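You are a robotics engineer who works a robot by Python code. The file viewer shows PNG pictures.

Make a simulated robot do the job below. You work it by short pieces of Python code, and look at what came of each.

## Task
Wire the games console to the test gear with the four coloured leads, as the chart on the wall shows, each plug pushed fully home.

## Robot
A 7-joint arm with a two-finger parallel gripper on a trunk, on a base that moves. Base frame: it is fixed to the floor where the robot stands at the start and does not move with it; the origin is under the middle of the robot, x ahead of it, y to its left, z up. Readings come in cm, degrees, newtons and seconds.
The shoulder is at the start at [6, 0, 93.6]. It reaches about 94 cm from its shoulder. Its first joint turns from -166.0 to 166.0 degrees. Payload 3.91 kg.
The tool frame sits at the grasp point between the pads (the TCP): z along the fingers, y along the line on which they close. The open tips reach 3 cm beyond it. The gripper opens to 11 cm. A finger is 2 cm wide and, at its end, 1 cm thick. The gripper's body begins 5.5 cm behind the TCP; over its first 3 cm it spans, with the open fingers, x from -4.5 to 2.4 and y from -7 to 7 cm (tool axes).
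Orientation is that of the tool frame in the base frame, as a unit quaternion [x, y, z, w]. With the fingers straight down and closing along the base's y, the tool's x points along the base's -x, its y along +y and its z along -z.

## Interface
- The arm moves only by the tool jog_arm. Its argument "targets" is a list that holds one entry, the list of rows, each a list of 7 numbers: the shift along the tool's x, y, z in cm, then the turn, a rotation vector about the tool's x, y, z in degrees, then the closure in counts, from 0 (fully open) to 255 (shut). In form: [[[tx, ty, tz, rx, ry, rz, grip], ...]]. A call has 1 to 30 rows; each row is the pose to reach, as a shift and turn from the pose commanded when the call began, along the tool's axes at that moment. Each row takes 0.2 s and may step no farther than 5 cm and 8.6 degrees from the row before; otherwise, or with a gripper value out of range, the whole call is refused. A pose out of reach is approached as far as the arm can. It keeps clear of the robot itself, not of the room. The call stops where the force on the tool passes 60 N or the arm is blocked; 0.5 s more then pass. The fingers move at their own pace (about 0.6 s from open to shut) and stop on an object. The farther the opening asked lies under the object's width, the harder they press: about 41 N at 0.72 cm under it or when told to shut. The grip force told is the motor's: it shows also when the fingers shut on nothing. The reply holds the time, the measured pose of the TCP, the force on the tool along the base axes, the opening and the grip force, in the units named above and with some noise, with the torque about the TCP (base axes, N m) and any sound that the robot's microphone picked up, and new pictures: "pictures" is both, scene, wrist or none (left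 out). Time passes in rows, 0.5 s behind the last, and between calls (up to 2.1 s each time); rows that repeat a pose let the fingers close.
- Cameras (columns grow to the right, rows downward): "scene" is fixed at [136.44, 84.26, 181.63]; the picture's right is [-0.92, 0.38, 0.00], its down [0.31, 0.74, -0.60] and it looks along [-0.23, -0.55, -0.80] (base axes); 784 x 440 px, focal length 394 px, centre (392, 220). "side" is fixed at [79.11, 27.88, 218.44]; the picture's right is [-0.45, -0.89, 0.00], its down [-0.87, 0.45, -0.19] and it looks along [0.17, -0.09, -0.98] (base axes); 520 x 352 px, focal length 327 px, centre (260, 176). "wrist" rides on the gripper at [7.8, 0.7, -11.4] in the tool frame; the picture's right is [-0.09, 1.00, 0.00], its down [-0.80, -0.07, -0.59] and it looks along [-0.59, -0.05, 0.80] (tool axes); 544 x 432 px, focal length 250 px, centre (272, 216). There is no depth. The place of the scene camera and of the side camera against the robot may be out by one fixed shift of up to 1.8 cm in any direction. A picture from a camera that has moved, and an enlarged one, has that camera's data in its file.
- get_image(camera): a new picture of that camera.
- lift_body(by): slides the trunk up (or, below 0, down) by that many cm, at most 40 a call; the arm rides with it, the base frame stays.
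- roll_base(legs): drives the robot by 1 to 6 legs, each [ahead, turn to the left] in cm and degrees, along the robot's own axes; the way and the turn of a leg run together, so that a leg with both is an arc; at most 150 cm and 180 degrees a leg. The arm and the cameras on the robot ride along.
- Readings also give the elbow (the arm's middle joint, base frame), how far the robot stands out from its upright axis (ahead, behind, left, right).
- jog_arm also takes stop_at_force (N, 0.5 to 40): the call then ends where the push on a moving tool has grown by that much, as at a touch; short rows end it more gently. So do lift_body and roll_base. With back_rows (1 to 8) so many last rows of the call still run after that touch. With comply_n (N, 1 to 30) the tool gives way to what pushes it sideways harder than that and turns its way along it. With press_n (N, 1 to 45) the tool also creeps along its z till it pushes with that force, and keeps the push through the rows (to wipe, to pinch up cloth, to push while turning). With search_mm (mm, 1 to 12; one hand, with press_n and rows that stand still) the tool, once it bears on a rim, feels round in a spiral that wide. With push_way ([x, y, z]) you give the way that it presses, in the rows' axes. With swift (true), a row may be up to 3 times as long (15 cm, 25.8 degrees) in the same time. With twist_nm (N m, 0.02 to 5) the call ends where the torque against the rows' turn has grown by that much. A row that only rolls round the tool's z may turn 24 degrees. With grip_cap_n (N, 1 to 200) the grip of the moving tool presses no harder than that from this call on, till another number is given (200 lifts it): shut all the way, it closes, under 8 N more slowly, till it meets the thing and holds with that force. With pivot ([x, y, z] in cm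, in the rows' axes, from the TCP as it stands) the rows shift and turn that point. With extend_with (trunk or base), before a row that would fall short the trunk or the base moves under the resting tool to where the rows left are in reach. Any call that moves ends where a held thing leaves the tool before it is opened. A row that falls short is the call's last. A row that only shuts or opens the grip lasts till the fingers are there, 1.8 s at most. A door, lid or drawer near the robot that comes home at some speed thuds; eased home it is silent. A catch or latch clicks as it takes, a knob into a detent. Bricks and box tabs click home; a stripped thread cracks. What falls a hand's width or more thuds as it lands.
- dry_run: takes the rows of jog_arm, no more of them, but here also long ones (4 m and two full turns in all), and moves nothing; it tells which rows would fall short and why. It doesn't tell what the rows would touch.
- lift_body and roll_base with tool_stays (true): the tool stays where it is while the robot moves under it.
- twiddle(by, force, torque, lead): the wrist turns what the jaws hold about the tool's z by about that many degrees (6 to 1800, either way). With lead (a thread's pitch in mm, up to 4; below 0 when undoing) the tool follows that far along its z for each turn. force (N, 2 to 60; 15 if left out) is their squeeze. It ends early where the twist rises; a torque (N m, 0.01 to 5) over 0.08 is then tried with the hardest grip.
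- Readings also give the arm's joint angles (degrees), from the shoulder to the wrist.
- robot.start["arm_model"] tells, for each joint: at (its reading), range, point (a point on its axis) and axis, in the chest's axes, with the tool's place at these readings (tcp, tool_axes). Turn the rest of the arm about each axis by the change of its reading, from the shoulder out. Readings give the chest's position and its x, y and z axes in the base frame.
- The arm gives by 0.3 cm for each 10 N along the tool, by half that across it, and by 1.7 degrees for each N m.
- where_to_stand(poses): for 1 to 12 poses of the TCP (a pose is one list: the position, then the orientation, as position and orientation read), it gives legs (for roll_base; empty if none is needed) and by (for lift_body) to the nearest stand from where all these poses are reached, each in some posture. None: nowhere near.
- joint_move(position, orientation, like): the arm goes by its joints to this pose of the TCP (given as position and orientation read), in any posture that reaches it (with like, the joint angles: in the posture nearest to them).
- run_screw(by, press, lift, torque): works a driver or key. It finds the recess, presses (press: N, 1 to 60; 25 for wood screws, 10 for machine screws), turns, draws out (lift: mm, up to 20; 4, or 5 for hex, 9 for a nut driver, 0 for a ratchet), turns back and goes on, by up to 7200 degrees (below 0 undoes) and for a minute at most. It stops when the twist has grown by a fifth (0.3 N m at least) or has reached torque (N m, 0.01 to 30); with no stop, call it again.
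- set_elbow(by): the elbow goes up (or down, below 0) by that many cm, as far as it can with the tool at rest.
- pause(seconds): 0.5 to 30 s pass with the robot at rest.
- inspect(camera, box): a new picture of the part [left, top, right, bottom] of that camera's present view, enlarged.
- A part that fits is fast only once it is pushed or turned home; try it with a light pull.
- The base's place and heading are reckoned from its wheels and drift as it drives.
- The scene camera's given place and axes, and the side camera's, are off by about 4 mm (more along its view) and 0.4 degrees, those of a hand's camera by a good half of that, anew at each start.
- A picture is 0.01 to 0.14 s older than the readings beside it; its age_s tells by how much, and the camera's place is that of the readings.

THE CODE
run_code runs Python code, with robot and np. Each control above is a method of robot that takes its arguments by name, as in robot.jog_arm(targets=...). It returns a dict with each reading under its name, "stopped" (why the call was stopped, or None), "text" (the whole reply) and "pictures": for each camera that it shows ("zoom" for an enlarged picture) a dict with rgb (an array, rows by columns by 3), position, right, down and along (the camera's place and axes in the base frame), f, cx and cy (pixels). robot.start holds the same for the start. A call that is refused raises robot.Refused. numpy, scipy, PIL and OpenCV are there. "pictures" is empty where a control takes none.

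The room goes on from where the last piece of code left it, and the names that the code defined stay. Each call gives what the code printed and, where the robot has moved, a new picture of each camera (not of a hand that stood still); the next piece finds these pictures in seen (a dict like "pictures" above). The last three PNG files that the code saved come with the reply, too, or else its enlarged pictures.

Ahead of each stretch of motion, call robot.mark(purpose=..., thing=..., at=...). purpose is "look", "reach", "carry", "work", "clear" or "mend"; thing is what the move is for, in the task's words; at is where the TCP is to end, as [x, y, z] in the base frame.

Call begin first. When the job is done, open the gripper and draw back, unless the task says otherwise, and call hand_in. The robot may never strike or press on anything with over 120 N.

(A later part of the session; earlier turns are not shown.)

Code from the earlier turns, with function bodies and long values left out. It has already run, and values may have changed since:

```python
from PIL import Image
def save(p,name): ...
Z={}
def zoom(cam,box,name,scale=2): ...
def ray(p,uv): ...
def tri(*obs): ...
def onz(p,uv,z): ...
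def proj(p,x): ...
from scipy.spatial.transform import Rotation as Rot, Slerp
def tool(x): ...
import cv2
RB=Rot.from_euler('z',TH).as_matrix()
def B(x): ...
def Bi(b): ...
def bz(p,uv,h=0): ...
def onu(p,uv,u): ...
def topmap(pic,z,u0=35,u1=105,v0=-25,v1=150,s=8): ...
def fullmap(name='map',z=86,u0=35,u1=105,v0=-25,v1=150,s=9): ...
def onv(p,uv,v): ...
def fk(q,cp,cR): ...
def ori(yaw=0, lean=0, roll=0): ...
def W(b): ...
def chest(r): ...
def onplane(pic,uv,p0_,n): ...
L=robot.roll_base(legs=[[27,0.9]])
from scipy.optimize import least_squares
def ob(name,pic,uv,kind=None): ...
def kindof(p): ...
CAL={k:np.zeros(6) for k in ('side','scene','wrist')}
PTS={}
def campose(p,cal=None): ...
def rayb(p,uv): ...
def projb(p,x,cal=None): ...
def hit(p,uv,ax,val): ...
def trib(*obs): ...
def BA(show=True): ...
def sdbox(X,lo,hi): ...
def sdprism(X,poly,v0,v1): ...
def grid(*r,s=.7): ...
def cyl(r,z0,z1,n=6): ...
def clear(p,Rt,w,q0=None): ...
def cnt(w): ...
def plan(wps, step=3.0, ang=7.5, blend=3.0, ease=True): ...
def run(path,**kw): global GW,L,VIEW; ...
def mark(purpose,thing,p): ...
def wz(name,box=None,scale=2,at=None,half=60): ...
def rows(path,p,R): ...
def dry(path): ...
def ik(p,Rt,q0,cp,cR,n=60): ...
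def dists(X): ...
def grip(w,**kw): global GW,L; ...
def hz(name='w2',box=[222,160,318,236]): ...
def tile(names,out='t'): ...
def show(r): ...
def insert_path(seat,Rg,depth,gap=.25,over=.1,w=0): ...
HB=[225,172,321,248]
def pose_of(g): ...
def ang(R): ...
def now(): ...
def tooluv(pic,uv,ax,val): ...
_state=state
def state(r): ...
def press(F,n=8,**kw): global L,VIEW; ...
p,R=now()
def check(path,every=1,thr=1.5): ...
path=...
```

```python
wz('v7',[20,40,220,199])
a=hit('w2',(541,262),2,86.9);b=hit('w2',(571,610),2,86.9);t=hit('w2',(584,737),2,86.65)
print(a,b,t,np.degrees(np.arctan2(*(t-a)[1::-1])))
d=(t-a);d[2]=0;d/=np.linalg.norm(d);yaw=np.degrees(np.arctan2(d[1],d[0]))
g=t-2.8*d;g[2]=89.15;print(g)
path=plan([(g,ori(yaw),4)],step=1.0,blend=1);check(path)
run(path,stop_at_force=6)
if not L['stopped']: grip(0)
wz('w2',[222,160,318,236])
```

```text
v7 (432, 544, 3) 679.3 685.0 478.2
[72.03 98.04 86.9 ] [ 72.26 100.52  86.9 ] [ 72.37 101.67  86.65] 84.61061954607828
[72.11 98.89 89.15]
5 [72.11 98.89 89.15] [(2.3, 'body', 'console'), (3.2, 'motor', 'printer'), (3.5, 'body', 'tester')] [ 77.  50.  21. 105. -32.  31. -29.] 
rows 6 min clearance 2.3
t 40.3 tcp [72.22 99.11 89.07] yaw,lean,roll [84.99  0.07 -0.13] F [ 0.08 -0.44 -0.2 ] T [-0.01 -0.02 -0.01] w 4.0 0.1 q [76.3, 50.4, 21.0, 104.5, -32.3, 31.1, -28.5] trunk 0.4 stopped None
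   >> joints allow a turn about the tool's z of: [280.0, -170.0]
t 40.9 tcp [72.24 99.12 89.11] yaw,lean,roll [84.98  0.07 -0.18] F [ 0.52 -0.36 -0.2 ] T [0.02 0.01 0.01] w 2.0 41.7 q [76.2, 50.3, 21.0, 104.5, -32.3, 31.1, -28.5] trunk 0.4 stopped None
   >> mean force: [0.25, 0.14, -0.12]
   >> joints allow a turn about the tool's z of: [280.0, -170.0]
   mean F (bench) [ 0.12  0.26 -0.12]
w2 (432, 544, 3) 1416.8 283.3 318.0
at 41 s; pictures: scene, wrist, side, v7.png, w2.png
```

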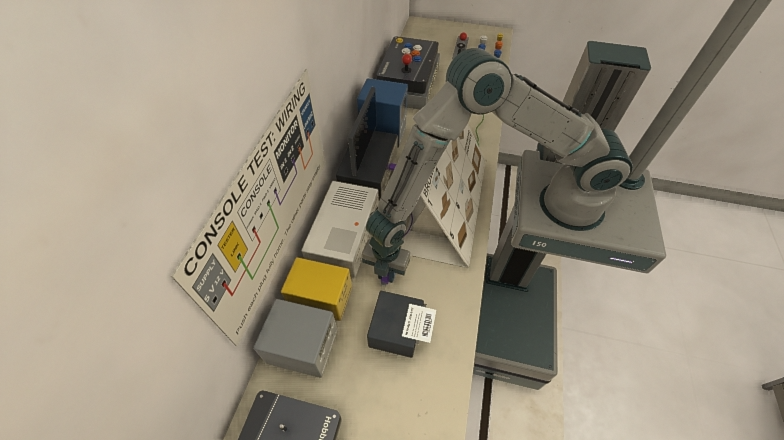

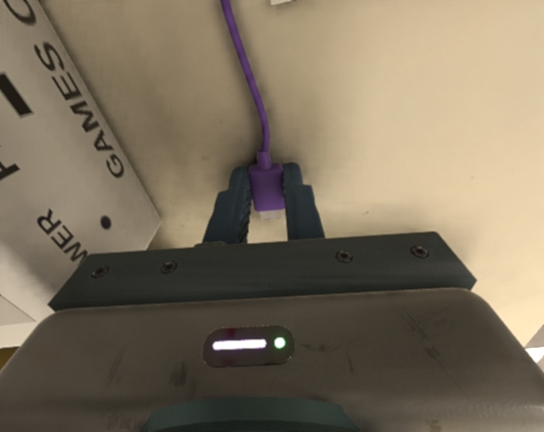

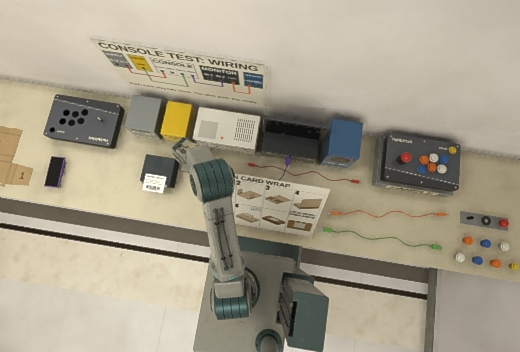

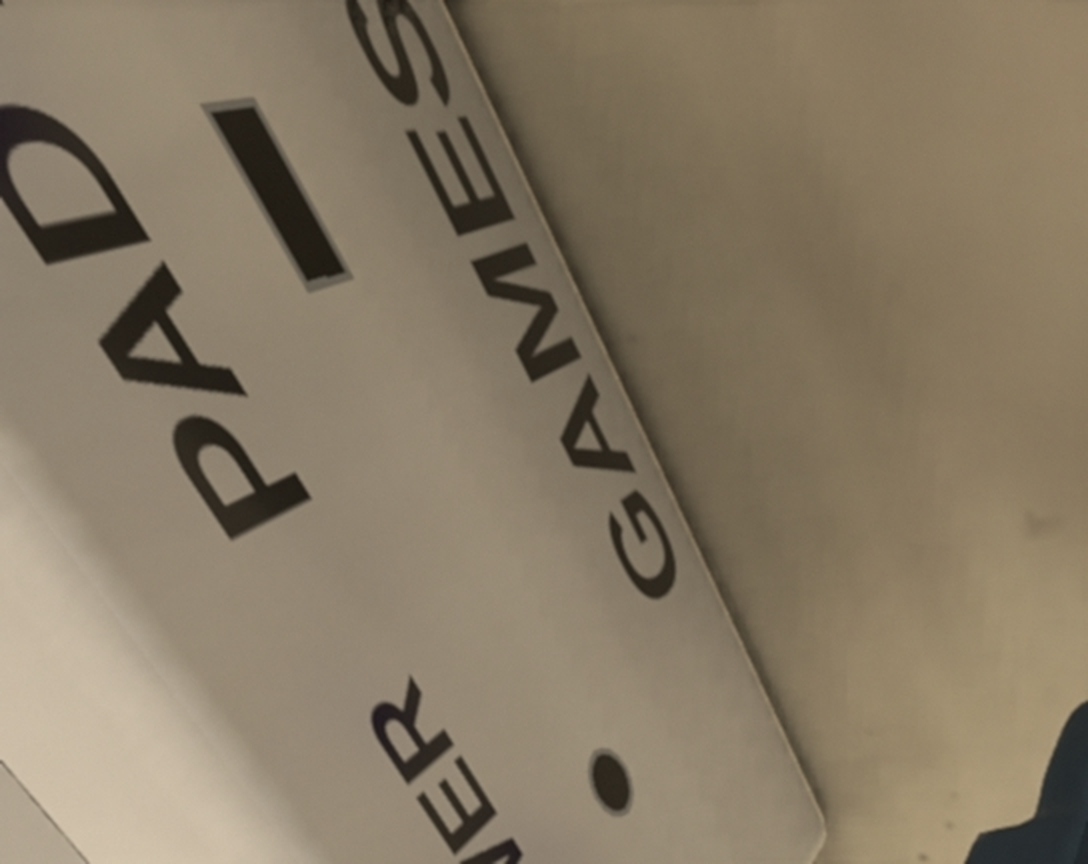

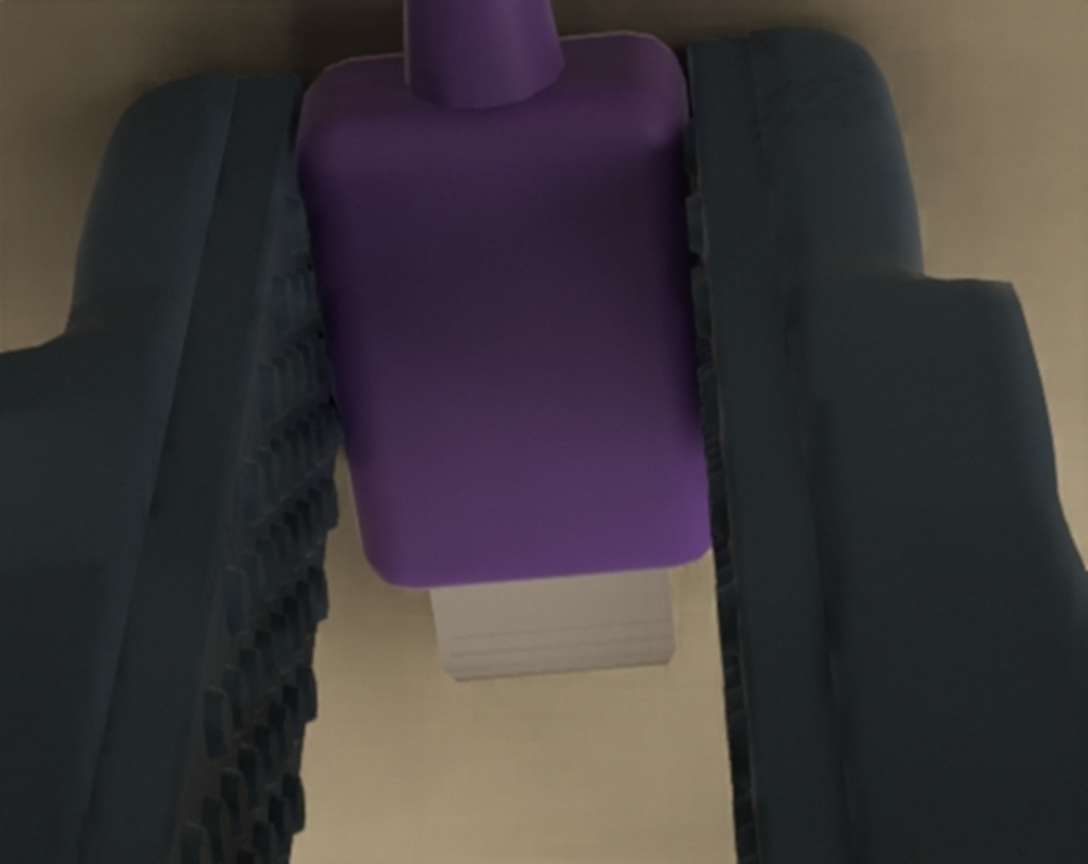

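```python
ob('PAD1','v7',(279,199));ob('POWER','v7',(611,782));BA(False)
print({k:PTS[k] for k in ('12V','LINK','POWER','PAD1','PAD2','VIDEO','IN2','AUDIO','LINE','spot2','cbase')},CAL['wrist'])
def state(r):
    a,A=now();b,B_=_state(L);return (a+b)/2,Rot.from_matrix([A,B_]).mean().as_matrix()
Z['puA_grip']=Z['w2'];print(state(L)[0])
path=plan([((73.2,97,93.0),ori(84)),((74.8,88,93.8),ori(72)),((75.6,81.5,93.5),ori(45)),((76.6,79.75,93.0),ori(-.9))],step=2.2,ang=6,blend=2.5)
if check(path)>1 and dry(path):
    mark('carry','purple plug to console VIDEO',[76.6,79.75,93.0]);run(path)
    HB=[222,160,324,241];wz('w2',HB);zoom('scene',[330,130,480,290],'g1')
```

```text
{'12V': array([ 80.16, 118.86,  90.37]), 'LINK': array([ 80.12, 108.6 ,  90.65]), 'POWER': array([80.26, 97.7 , 90.36]), 'PAD1': array([80.33, 91.67, 90.32]), 'PAD2': array([80.35, 85.69, 90.32]), 'VIDEO': array([80.38, 79.7 , 90.43]), 'IN2': array([80.4 , 62.76, 90.53]), 'AUDIO': array([80.51, 55.94, 90.44]), 'LINE': array([80.52, 46.47, 90.5 ]), 'spot2': array([78.81, 69.27, 85.95]), 'cbase': array([70.48, 90.62, 86.2 ])} [0.35 0.08 0.14 0.03 0.03 0.01]
[72.25 99.04 89.06]
20 [76.6  79.75 93.  ] [(2.1, 'cam', 'rib'), (2.6, 'finger', 'console'), (2.7, 'cam', 'card')] [ 87.  42.   5. 109.  -6.  29.  12.] 
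rows 21 min clearance 2.0
dry: every row is in reach
t 45.4 tcp [76.56 79.7  93.12] yaw,lean,roll [-1.23  0.09 -0.16] F [-0.72  0.47  0.  ] T [ 0.01 -0.01 -0.01] w 2.0 40.9 q [86.9, 41.4, 4.6, 109.7, -6.7, 29.2, 14.1] trunk 0.4 stopped None
   >> joints allow a turn about the tool's z of: [220.0, -230.0]
w2 (432, 544, 3) 1333.5 266.7 298.7
g1 (440, 784, 3) 1084.2 356.2 247.5
at 45 s; pictures: scene, wrist, side, w2.png, g1.png
```

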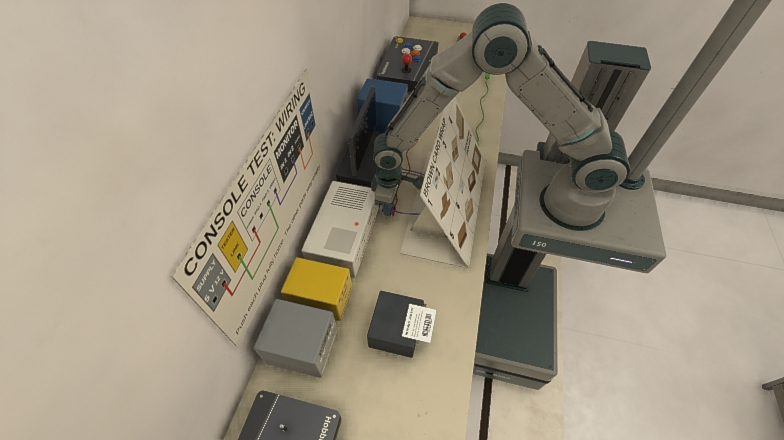

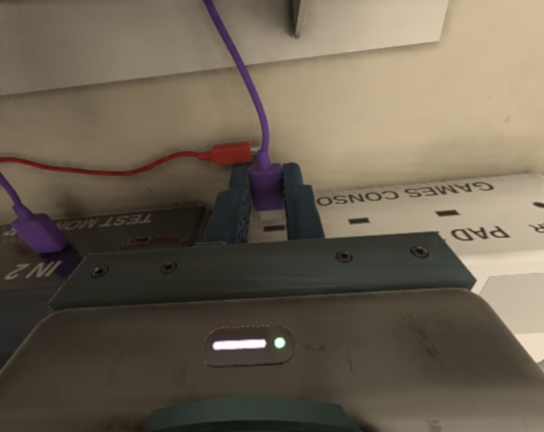

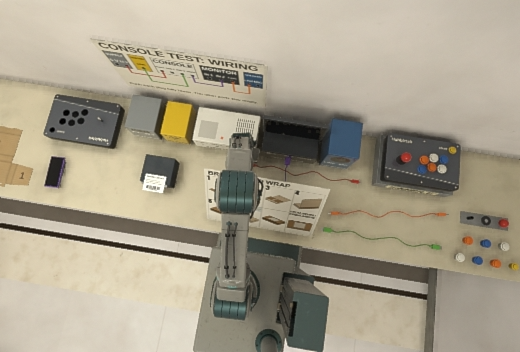

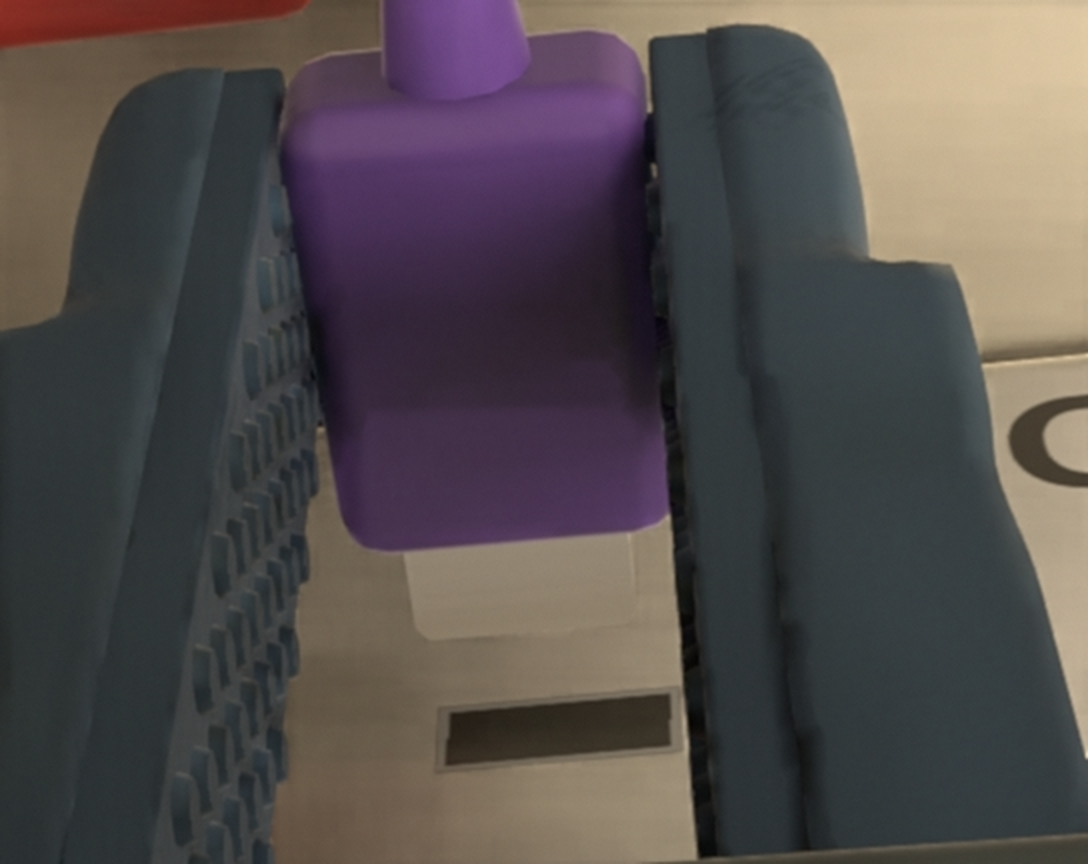

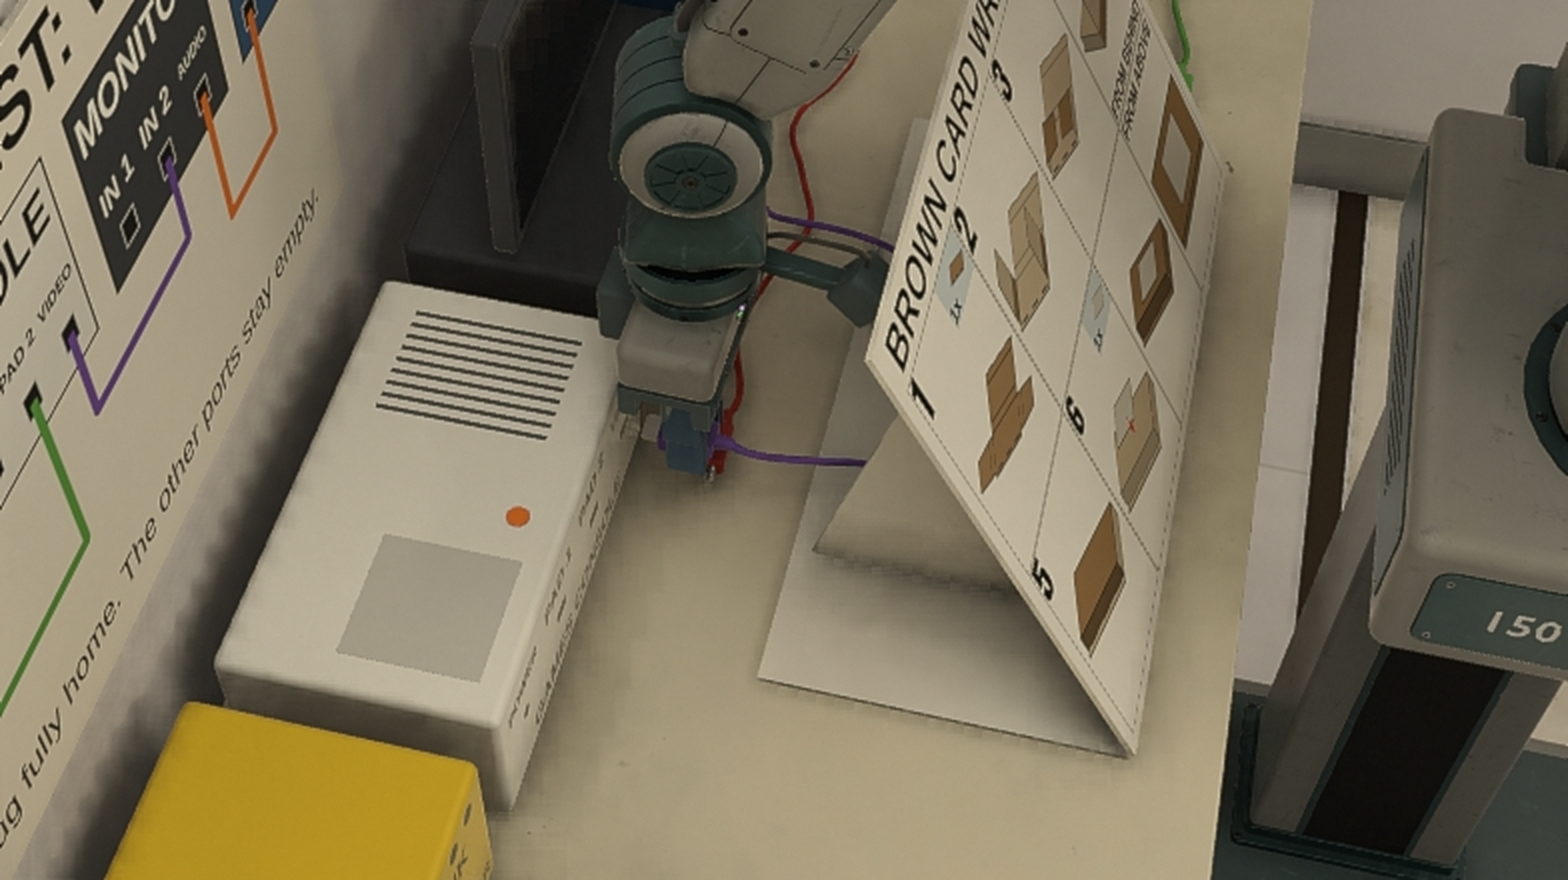

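```python
Z['v10']=Z['w2']
def toolray(pic,uv):
    p,Rt=pose_of(Z[pic]);o,d=rayb(pic,uv);return Rt.T@(o-p),Rt.T@d
def bywidth(pic,uvl,uvr,w):
    # point midway between two image points that are w apart along the tool's y
    o,a=toolray(pic,uvl);o,b=toolray(pic,uvr);a=a/np.hypot(a[0],a[2]);b=b/np.hypot(b[0],b[2]);s=w/(b[1]-a[1]);return o+s*(a+b)/2
print('IN2 by width',bywidth('v3a',(402.5,616.5),(661,599),1.65),'VIDEO',bywidth('v10',(437.5,739),(681,719),1.65))
print('tip1',bywidth('v3a',(401,410),(630,396),1.4),'tip2',bywidth('puA_grip',(437,640),(674,621),1.4))
p,R=state(L)
def portin(pic,uv,u):
    p,R=state(L);o,d=toolray(pic,uv);o=p+R@o;d=R@d;return o+d*(u-o[0])/d[0]
port=portin('v10',(559,729),80.38);print(port,R.T@(port-p))
for z in (2.3,2.4,2.5): t=tooluv('v10',(528,632),2,z);print(t,p+R@t)
print([tooluv('v3a',(520,436),2,z) for z in (2.55,2.65)])
wz('v10b',[330,150,544,320])
```

```text
IN2 by width [-4.03 -0.06  2.39] VIDEO [-3.74  0.15  2.59]
tip1 [-2.54 -0.02  2.55] tip2 [-2.19  0.05  2.06]
[80.38 79.75 90.43] [-3.82  0.14  2.69]
[-2.68  0.04  2.3 ] [79.24 79.67 90.82]
[-2.76  0.03  2.4 ] [79.32 79.66 90.72]
[-2.83  0.02  2.5 ] [79.39 79.65 90.62]
[array([-2.79, -0.02,  2.55]), array([-2.86, -0.02,  2.65])]
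v10b (432, 544, 3) 635.4 -147.2 167.7
at 45 s; pictures: v10b.png
```

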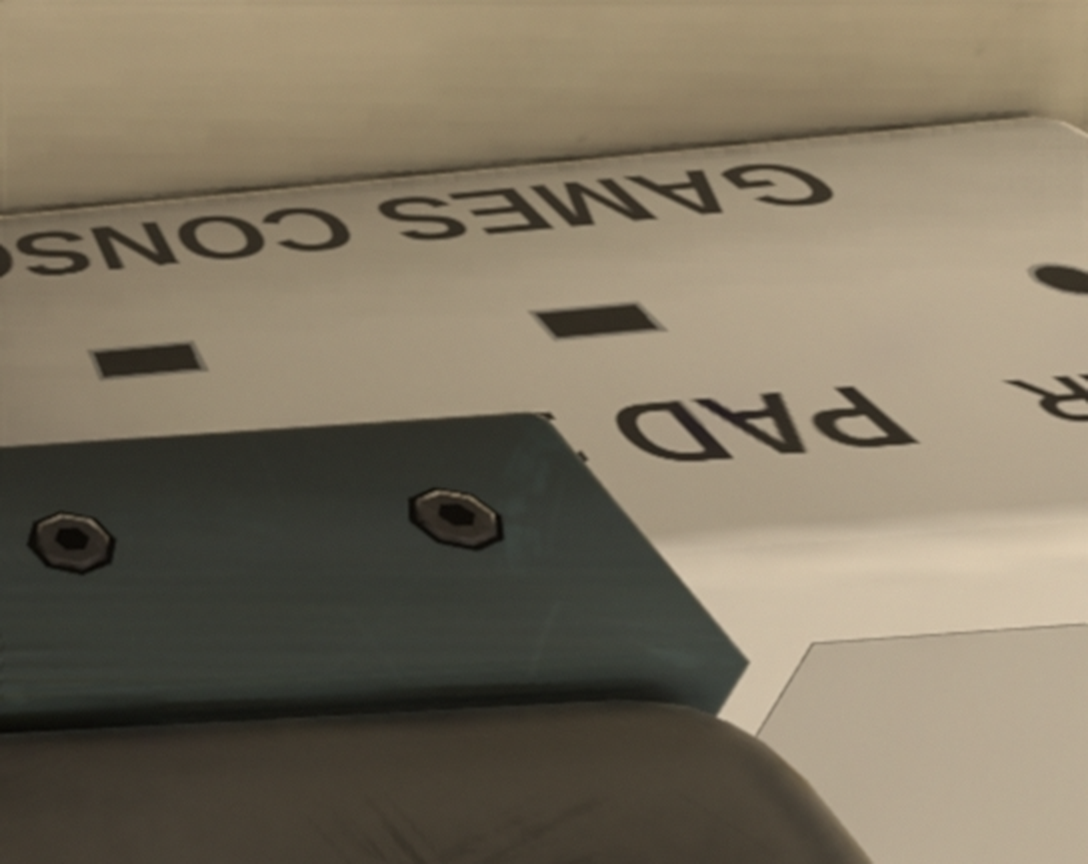

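```python
from scipy.ndimage import map_coordinates,gaussian_filter
def toolcam(pic):
    p,Rt=pose_of(Z[pic]);o,Rc=campose(Z[pic]);return Rt.T@(o-p),Rt.T@Rc
def chroma(rgb,col):
    a=rgb.astype(float)+4;r,g,b=a[...,0],a[...,1],a[...,2];s=r+g+b
    return {'purple':(r+b-2*g)/s,'red':(2*r-g-b)/s,'green':(2*g-r-b)/s,'orange':(r-b)/s}[col]
def outline(pic,col,thr):
    m=chroma(Z[pic]['rgb'],col);m=cv2.resize(m,None,fx=4,fy=4,interpolation=cv2.INTER_CUBIC)>thr
    m=cv2.morphologyEx(m.astype('u1'),cv2.MORPH_OPEN,np.ones((9,9)))
    c=max(cv2.findContours(m,cv2.RETR_EXTERNAL,cv2.CHAIN_APPROX_NONE)[0],key=cv2.contourArea)[::12,0]
    return (c+.5)/4
def pose6(x): return x[:3],Rot.from_rotvec(np.radians(x[3:6])).as_matrix()
def sil(pic,uv,x,dims):
    o,Rc=toolcam(pic);q=Z[pic];D=np.c_[(uv[:,0]-q['cx'])/q['f'],(uv[:,1]-q['cy'])/q['f'],np.ones(len(uv))]@Rc.T;D/=np.linalg.norm(D,axis=1)[:,None]
    c,R=pose6(x);o=R.T@(o-c);D=D@R;h=np.array(dims[:3])/2-dims[3]
    def f(t):
        d=np.abs(o+t[:,None]*D)-h;return np.linalg.norm(np.maximum(d,0),axis=1)+np.minimum(d.max(1),0)-dims[3]
    a=-(D@o)-3;b=a+6
    for i in range(28):
        m1=a+(b-a)*.382;m2=a+(b-a)*.618;k=f(m1)<f(m2);b=np.where(k,m2,b);a=np.where(k,a,m1)
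    t=(a+b)/2;return f(t),o+t[:,None]*D
def fitplug(pic,col,thr,x0,dims,free=(),fix=(),rw=.55,draw='o'):
    uv=outline(pic,col,thr);x=np.array(x0,float);dims=np.array(dims,float);free=list(free)
    for gate in (.5,.15,.06):
        s,X=sil(pic,uv,x,dims);k=(np.abs(s)<gate)&~((X[:,0]>0)&(np.abs(X[:,1])<rw));u=uv[k]
        w=np.array([.001,.001,.001,.0005,.0005,.0005]);w[list(fix)]=5
        def res(y):
            d=dims.copy();d[free]=y[6:];return np.r_[sil(pic,u,y,d)[0],(y[:6]-x0)*w]
        r=least_squares(res,np.r_[x,dims[free]],loss='soft_l1',f_scale=.01,diff_step=None,x_scale=np.r_[1,1,1,20,20,20,np.ones(len(free))]);x=r.x[:6];dims[free]=r.x[6:]
    print(pic,'centre',x[:3],'rot xyz',x[3:],'dims',dims,'n',len(u),'rms %.3f'%np.sqrt(np.mean(r.fun[:-6]**2)))
    if draw:
        im=cv2.resize(Z[pic]['rgb'],None,fx=2,fy=2)
        for a,e in zip(u,r.fun): cv2.circle(im,(int(a[0]*2),int(a[1]*2)),1,(0,255,0) if abs(e)<.015 else (255,255,0) if e>0 else (0,255,255),-1)
        Image.fromarray(im).save(draw+'.png')
    return x,dims
x,dP=fitplug('pu_before','purple',.16,[-.4,0,2.72,0,0,0],[3,2,1.1,.25],free=(0,1,3),fix=(2,3,4),draw='o1')
x,_=fitplug('pu_before','purple',.16,[-.4,0,2.72,0,0,0],dP,draw=None)
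x,_=fitplug('puA_grip','purple',.16,[-.4,0,2.55,0,0,0],dP,draw=None)
x,_=fitplug('v10','purple',.16,[-.4,0,2.55,0,0,0],dP,draw='o2')
c,R=pose6(x);print('tip',c+R@[-2.45,0,0])
```

```text
pu_before centre [-0.44 -0.05  2.72] rot xyz [-0.    0.   -0.23] dims [3.   2.06 1.1  0.3 ] n 192 rms 0.010
pu_before centre [-0.44 -0.05  2.72] rot xyz [-0.41  0.16 -0.26] dims [3.   2.06 1.1  0.3 ] n 192 rms 0.010
puA_grip centre [-0.43 -0.03  2.66] rot xyz [ 0.36 -4.83 -0.54] dims [3.   2.06 1.1  0.3 ] n 247 rms 0.016
v10 centre [-0.5  -0.03  2.76] rot xyz [ 0.4  -3.21 -0.44] dims [3.   2.06 1.1  0.3 ] n 198 rms 0.021
tip [-2.95 -0.01  2.62]
at 45 s; pictures: o1.png, o2.png
```

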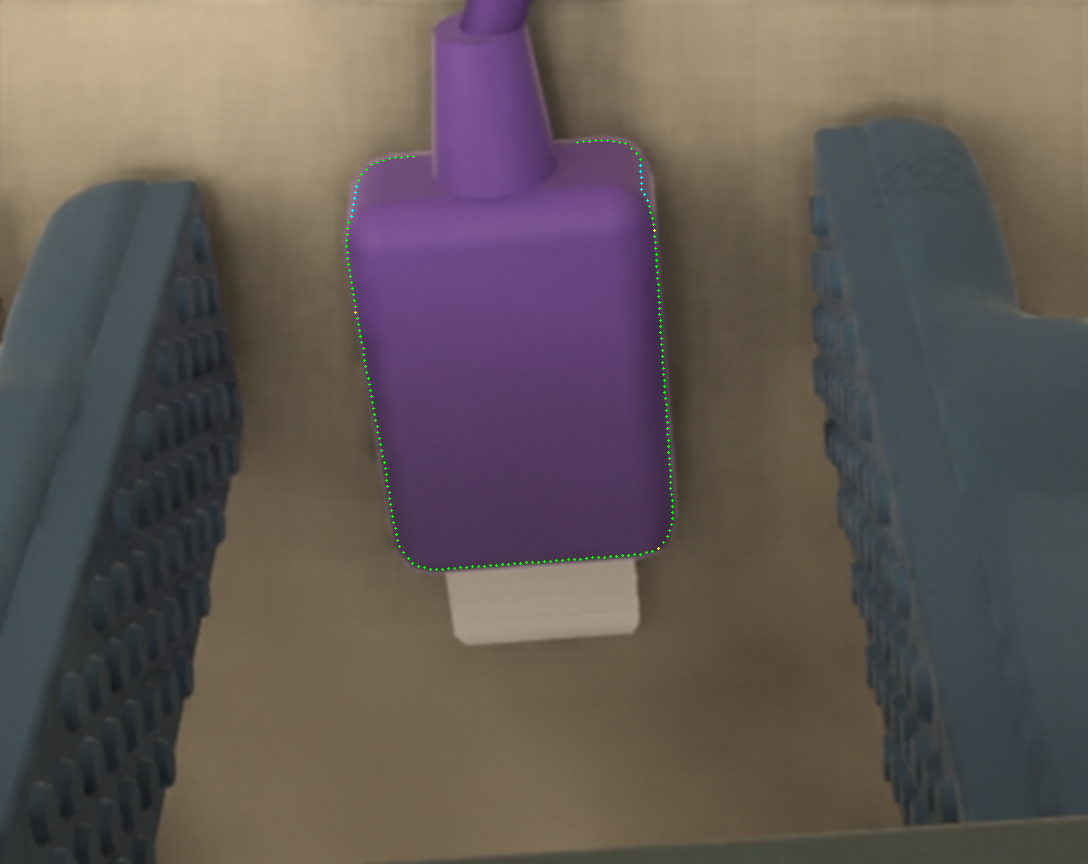

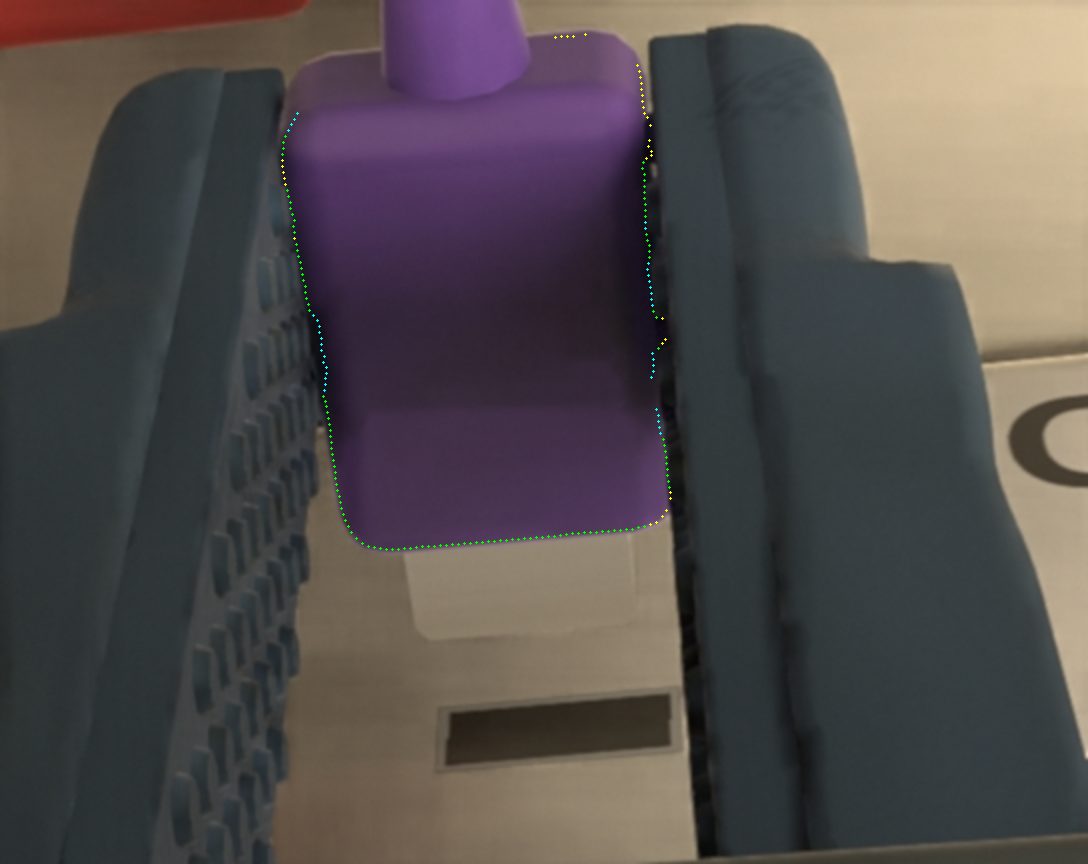

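```python
def enter(port,tip,Rg,depth=.8,gap=.25,F=10):
    p,R=state(L);d=np.array([1,.004,0]);tip=np.array(tip,float);t0=p+R@tip;a=np.array(port)-d*gap
    n=max(2,int(np.ceil(np.linalg.norm(a-t0)/.3)),int(np.degrees(Rot.from_matrix(R.T@Rg).magnitude())/1.2));sl=Slerp([0,1],Rot.from_matrix([R,Rg]))
    path=[(t0+(a-t0)*t-sl(t).as_matrix()@tip,sl(t).as_matrix(),0) for t in np.linspace(0,1,n+1)[1:]]
    m=int(np.ceil((depth+gap)/.11))
    path+=[(a+d*(depth+gap)*t-Rg@tip,Rg,0) for t in np.linspace(0,1,m+1)[1:]]
    check(path,every=3,thr=1)
    run(path,stop_at_force=F);p,R=state(L);print('tip - port',p+R@tip-port)
PORT=np.array([80.38,79.76,90.47]);TIP=[-2.68,.04,2.42]
mark('work','purple plug into console VIDEO',[78.7,79.75,93.0])
enter(PORT,TIP,ori(-.5,-2.5))
wz('w2',HB)
```

```text
12 [78.5  79.75 93.  ] [(0.7, 'finger', 'console'), (3.0, 'wrist', 'screen'), (3.5, 'body', 'console')] [ 89.  44.   6. 104.  -6.  35.  12.] 
13 [78.61 79.75 93.  ] [(0.5, 'finger', 'console'), (2.9, 'wrist', 'screen'), (3.5, 'body', 'console')] [ 89.  44.   6. 103.  -6.  35.  12.] 
rows 14 min clearance 0.5
t 48.5 tcp [78.11 79.74 93.01] yaw,lean,roll [-0.68 -3.04  0.04] F [-8.48  0.22  0.9 ] T [-0.02  0.12  0.01] w 1.99 41.0 q [87.9, 44.2, 5.6, 103.6, -6.0, 35.7, 12.2] trunk 0.4 stopped None
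   >> joints allow a turn about the tool's z of: [210.0, -230.0]
tip - port [ 0.28 -0.01 -0.02]
w2 (432, 544, 3) 1333.5 266.7 298.7
at 49 s; pictures: scene, wrist, side, w2.png
```

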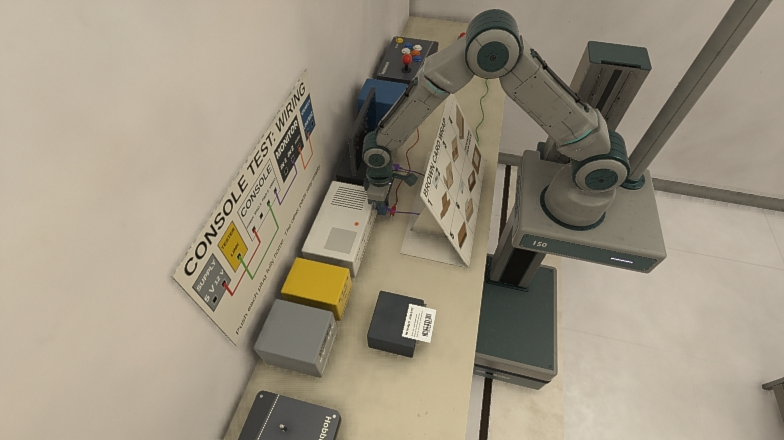

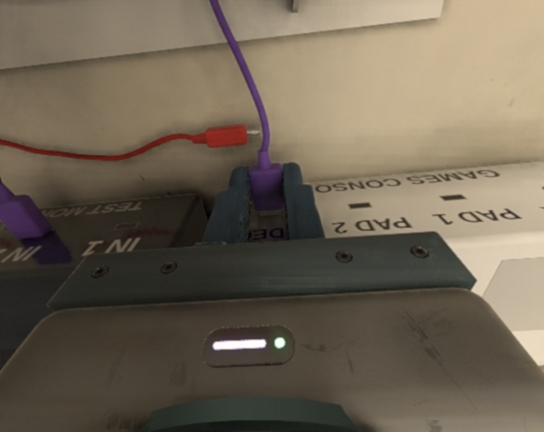

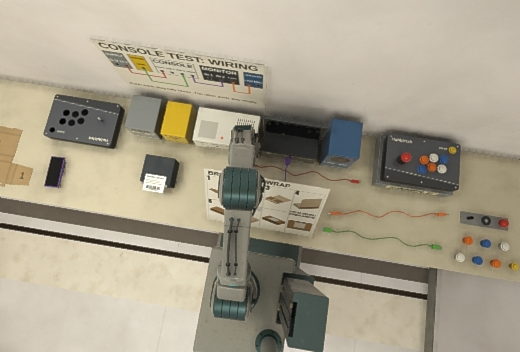

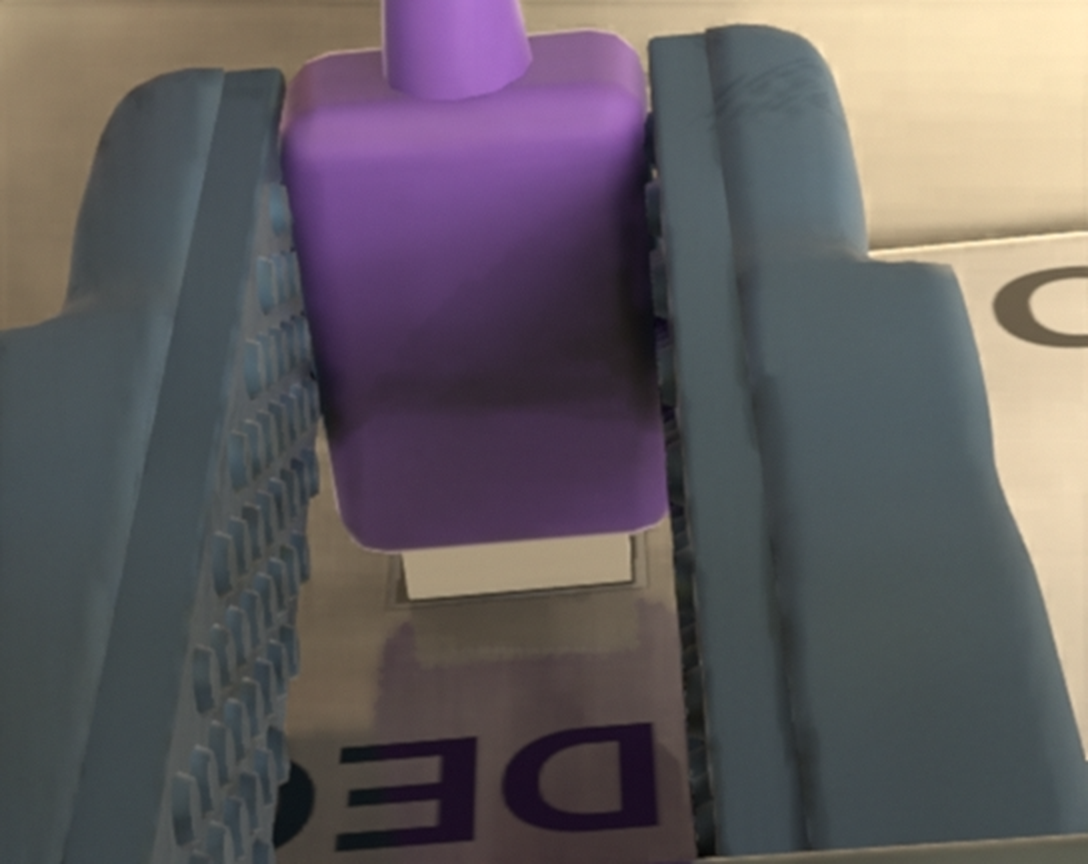

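```python
def pull(N=3.0,k=19.5):
    p,R=state(L);F=-(RB.T@np.array(L['wrist_force']))[0];D=(F+N)/k
    run([(p-[D*t,0,0],R,0) for t in (.2,.42,.62,.78,.9,1)],stop_at_force=min(40,F+N+3))
press(20,9)
if 'snap' in L['text']: pull()
wz('w2',HB,1)
```

```text
t 50.5 tcp [78.72 79.74 92.99] yaw,lean,roll [-0.46 -3.82  0.05] F [-20.46  -0.03   5.  ] T [-0.03  0.25  0.03] w 1.99 41.2 q [88.0, 45.1, 5.7, 101.6, -5.8, 37.5, 11.8] trunk 0.4 stopped None
   >> mean force: [-12.38, 8.93, 3.72]
   >> joints allow a turn about the tool's z of: [210.0, -230.0]
   >> heard: snap
   mean F (bench) [-15.26  -0.14   3.72]
t 51.9 tcp [78.62 79.77 93.04] yaw,lean,roll [-0.6  -2.29  0.21] F [ 5.97  0.66 -0.2 ] T [ 0.03 -0.15  0.03] w 1.99 40.9 q [87.8, 44.1, 5.4, 103.7, -5.9, 34.8, 12.1] trunk 0.4 stopped None
   >> joints allow a turn about the tool's z of: [210.0, -230.0]
w2 (432, 544, 3) 1333.5 266.7 298.7
at 52 s; pictures: scene, wrist, side, w2.png
```

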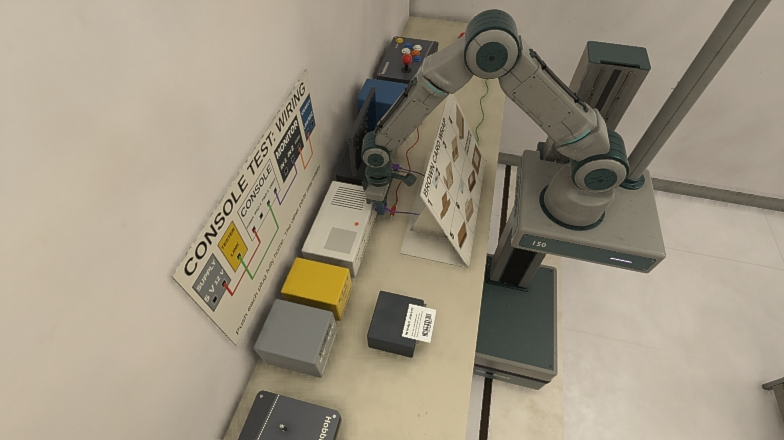

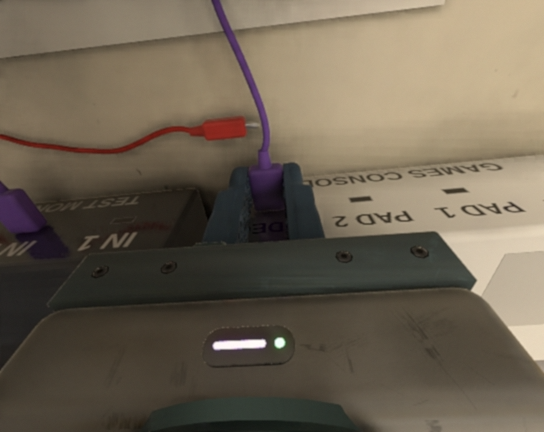

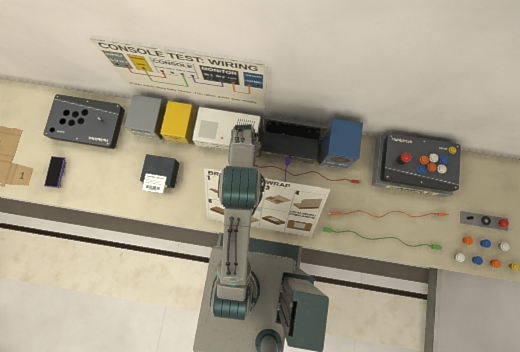

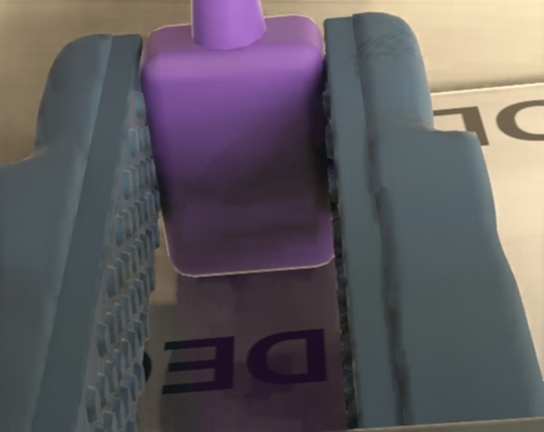

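```python
for n,a,b in [('orA',(97,223),(182,223)),('orB',(1031,232),(950,232)),('grA',(49,344),(123,355)),('grB',(979,489),(902,480))]:
    print(n,hit('c4',a,2,86.5),hit('c4',b,2,86.5))
GW=3.8
path=plan([((78.2,79.7,95.6),ori(1),3.8),((76.4,66,96),ori(30),3.8),((73.5,50,98),ori(62),3.8),((69,40,99),ori(78),3.8),((58,40,97),ori(88,1),3.8),((55.0,41.9,92.6),ori(90.5,2),3.8)],step=3.5,ang=7,blend=3)
check(path,thr=2);dry(path)
print(clear(np.array([55,42.4,89.15]),ori(90.5,2),3.8,[160,45,25,110,-30,35,-110])[0][:4])
```

```text
orA [61.51 43.54 86.5 ] [62.25 39.19 86.5 ]
orB [69.16 -4.34 86.5 ] [68.46 -0.19 86.5 ]
grA [54.94 45.19 86.5 ] [55.02 41.37 86.5 ]
grB [55.62 -2.44 86.5 ] [55.41  1.45 86.5 ]
0 [78.43 79.74 94.23] [(0.8, 'finger', 'console'), (2.6, 'finger', 'monitor'), (3.8, 'cam', 'card')] [ 89.  42.   6. 105.  -6.  34.  11.] 
1 [78.09 78.36 95.24] [(1.0, 'finger', 'console'), (1.6, 'finger', 'monitor'), (2.8, 'cam', 'card')] [ 91.  40.   7. 107.  -7.  34.   7.] 
2 [77.65 75.54 95.72] [(1.2, 'finger', 'monitor'), (1.9, 'finger', 'console'), (2.1, 'cam', 'card')] [ 95.  39.   8. 108.  -9.  33.  -1.] 
3 [77.23 72.34 95.81] [(1.3, 'finger', 'monitor'), (1.7, 'cam', 'card'), (3.0, 'finger', 'console')] [101.  39.  10. 109. -11.  33.  -9.] 
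4 [76.81 69.15 95.91] [(1.4, 'cam', 'card'), (1.5, 'finger', 'monitor'), (3.4, 'motor', 'screen')] [106.  39.  12. 110. -13.  33. -18.] 
5 [76.35 65.93 96.08] [(1.2, 'cam', 'card'), (1.7, 'finger', 'monitor'), (3.7, 'body', 'screen')] [111.  39.  14. 110. -15.  34. -27.] 
6 [75.79 62.65 96.42] [(1.0, 'cam', 'card'), (2.0, 'finger', 'monitor'), (3.4, 'cam', 'rib')] [117.  39.  16. 109. -17.  35. -36.] 
7 [75.19 59.35 96.83] [(0.7, 'cam', 'card'), (2.4, 'finger', 'monitor'), (4.1, 'neck', 'card')] [122.  39.  18. 109. -19.  36. -45.] 
8 [74.6  56.05 97.24] [(0.6, 'cam', 'card'), (2.8, 'body', 'speaker'), (2.9, 'finger', 'monitor')] [127.  39.  20. 107. -21.  37. -54.] 
9 [73.99 52.75 97.66] [(1.4, 'body', 'speaker'), (1.8, 'cam', 'card'), (2.8, 'body', 'card')] [132.  40.  22. 106. -22.  39. -64.] 
10 [73.13 49.53 98.03] [(1.1, 'body', 'speaker'), (1.8, 'body', 'card'), (2.1, 'neck', 'card')] [137.  41.  24. 104. -24.  40. -73.] 
11 [71.89 46.42 98.36] [(1.3, 'body', 'card'), (1.3, 'neck', 'card'), (2.4, 'body', 'speaker')] [142.  41.  25. 103. -25.  42. -81.] 
12 [70.51 43.35 98.67] [(1.4, 'body', 'card'), (2.2, 'neck', 'card'), (3.8, 'body', 'speaker')] [146.  42.  27. 102. -26.  43. -89.] 
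19 [55.  41.9 92.6] [(2.7, 'motor', 'card'), (4.5, 'body', 'card'), (5.5, 'neck', 'card')] [ 164.   40.   26.  121.  -35.   27. -111.] 
rows 20 min clearance 0.6
dry: every row is in reach
[(1.9, 'motor', 'card'), (4.0, 'body', 'card'), (4.1, 'neck', 'card'), (5.1, 'finger', 'card')]
at 52 s; pictures: scene, wrist, side
```

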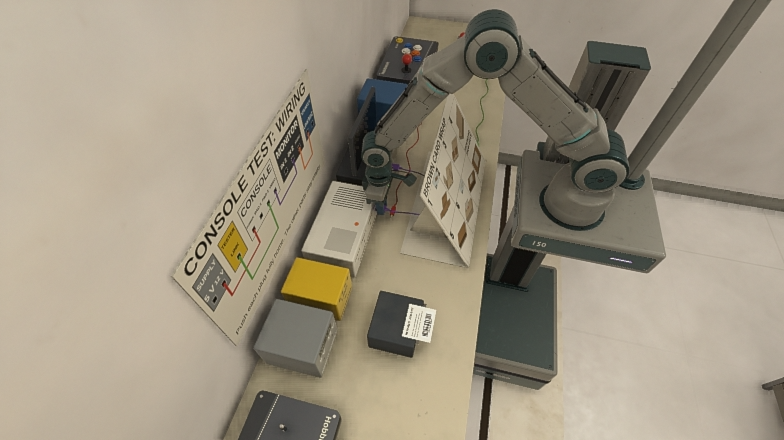

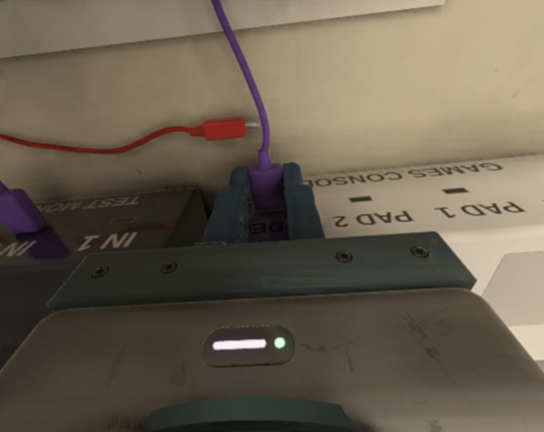

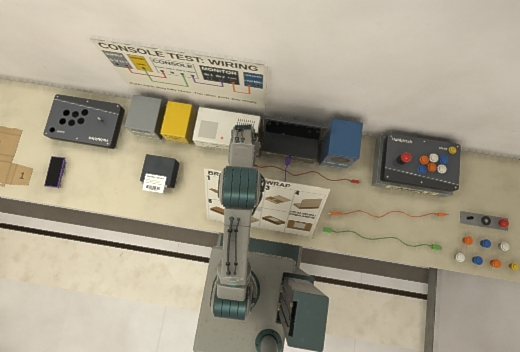

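```python
GW=3.8
path=plan([((78.4,79.7,96.3),ori(3,-2),3.8),((78.4,75,101.5),ori(25,-2),3.8),((76.5,62,108),ori(48),3.8),((72.5,44,110),ori(72),3.8),((61,38.5,104),ori(86,1),3.8),((55.0,41.9,92.6),ori(91,2),3.8)],step=3.8,ang=7,blend=3.5)
if check(path,thr=2)>.6 and dry(path):
    mark('clear','purple plug in console VIDEO',[78.4,79.7,96.3]);grip(3.8)
    mark('reach','green lead, near plug',[55,42.4,89.15]);run(path)
    wz('w2',at=[55,43,86.5],half=48);zoom('side',[200,120,320,200],'g2')
```

```text
0 [78.53 79.74 94.38] [(0.7, 'finger', 'console'), (2.6, 'finger', 'monitor'), (3.6, 'body', 'screen')] [ 89.  42.   6. 104.  -6.  36.  10.] 
1 [78.44 79.16 96.28] [(0.6, 'finger', 'console'), (2.4, 'finger', 'monitor'), (2.7, 'cam', 'card')] [ 90.  40.   7. 105.  -7.  38.   7.] 
2 [78.4  77.92 98.27] [(0.7, 'finger', 'console'), (1.6, 'cam', 'card'), (1.6, 'finger', 'monitor')] [ 93.  38.   9. 105.  -9.  40.   0.] 
3 [78.4  76.44 99.91] [(1.7, 'cam', 'card'), (2.2, 'body', 'screen'), (2.3, 'finger', 'monitor')] [ 96.  36.  11. 105. -10.  42.  -7.] 
4 [ 78.27  74.44 101.56] [(1.9, 'body', 'screen'), (1.9, 'motor', 'screen'), (2.6, 'cam', 'card')] [100.  34.  13. 105. -11.  44. -15.] 
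5 [ 77.9   71.56 103.22] [(1.9, 'body', 'screen'), (2.2, 'motor', 'screen'), (3.3, 'cam', 'card')] [105.  32.  15. 105. -12.  45. -24.] 
21 [55.  41.9 92.6] [(2.7, 'motor', 'card'), (4.4, 'body', 'card'), (5.5, 'neck', 'card')] [ 158.   39.   19.  121.  -25.   25. -120.] 
rows 22 min clearance 0.6
at 52 s; pictures: none, as the robot has not moved
```

```python
GW=3.8
path=plan([((78.05,79.7,96.0),ori(3,-2.5),3.8),((78.2,75,101.5),ori(26,-2.5),3.8),((76.5,62,108),ori(48),3.8),((72.5,44,110),ori(72),3.8),((61,38.5,104),ori(86,1),3.8),((55.0,41.9,92.6),ori(91,2),3.8)],step=3.8,ang=7,blend=3.5)
if check(path,thr=1.5)>.5 and dry(path):
    mark('clear','purple plug in console VIDEO',[78.05,79.7,96]);grip(3.8)
    mark('reach','green lead, near plug',[55,42.4,89.15]);run(path)
    wz('w2',at=[55,43,86.5],half=48);zoom('side',[200,120,320,200],'g2')
```

```text
0 [78.38 79.74 94.3 ] [(0.8, 'finger', 'console'), (2.6, 'finger', 'monitor'), (3.7, 'body', 'screen')] [ 89.  42.   6. 104.  -6.  36.  10.] 
1 [78.18 79.17 96.05] [(0.9, 'finger', 'console'), (2.4, 'finger', 'monitor'), (2.7, 'cam', 'card')] [ 90.  40.   7. 105.  -7.  38.   7.] 
2 [78.1  78.03 97.96] [(0.9, 'finger', 'console'), (1.6, 'cam', 'card'), (1.7, 'finger', 'monitor')] [ 93.  38.   9. 105.  -9.  40.   0.] 
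22 [55.  41.9 92.6] [(2.7, 'motor', 'card'), (4.4, 'body', 'card'), (5.5, 'neck', 'card')] [ 157.   39.   19.  121.  -25.   25. -120.] 
rows 23 min clearance 0.8
dry: every row is in reach
t 53.4 tcp [78.62 79.81 92.99] yaw,lean,roll [-0.52 -2.11  0.07] F [ 0.29 -0.9  -0.4 ] T [-0.01  0.   -0.01] w 3.79 0.1 q [87.7, 44.1, 5.3, 103.7, -5.9, 34.7, 12.1] trunk 0.4 stopped None
   >> mean force: [0.03, -0.44, -0.8]
   >> joints allow a turn about the tool's z of: [210.0, -230.0]
   mean F (bench) [ 0.28 -0.34 -0.8 ]
t 58.4 tcp [54.83 41.83 92.81] yaw,lean,roll [90.95  1.96  0.37] F [ 1.56 -0.09 -0.1 ] T [-0.03 -0.01  0.02] w 3.79 0.0 q [145.0, 36.8, 4.2, 122.0, -4.2, 23.2, -138.3] trunk 0.4 stopped None
   >> joints allow a turn about the tool's z of: [360.0, 0.0]
w2 (432, 544, 3) 1416.8 311.7 482.3
g2 (352, 520, 3) 1416.9 260.0 245.3
at 58 s; pictures: scene, wrist, side, w2.png, g2.png
```

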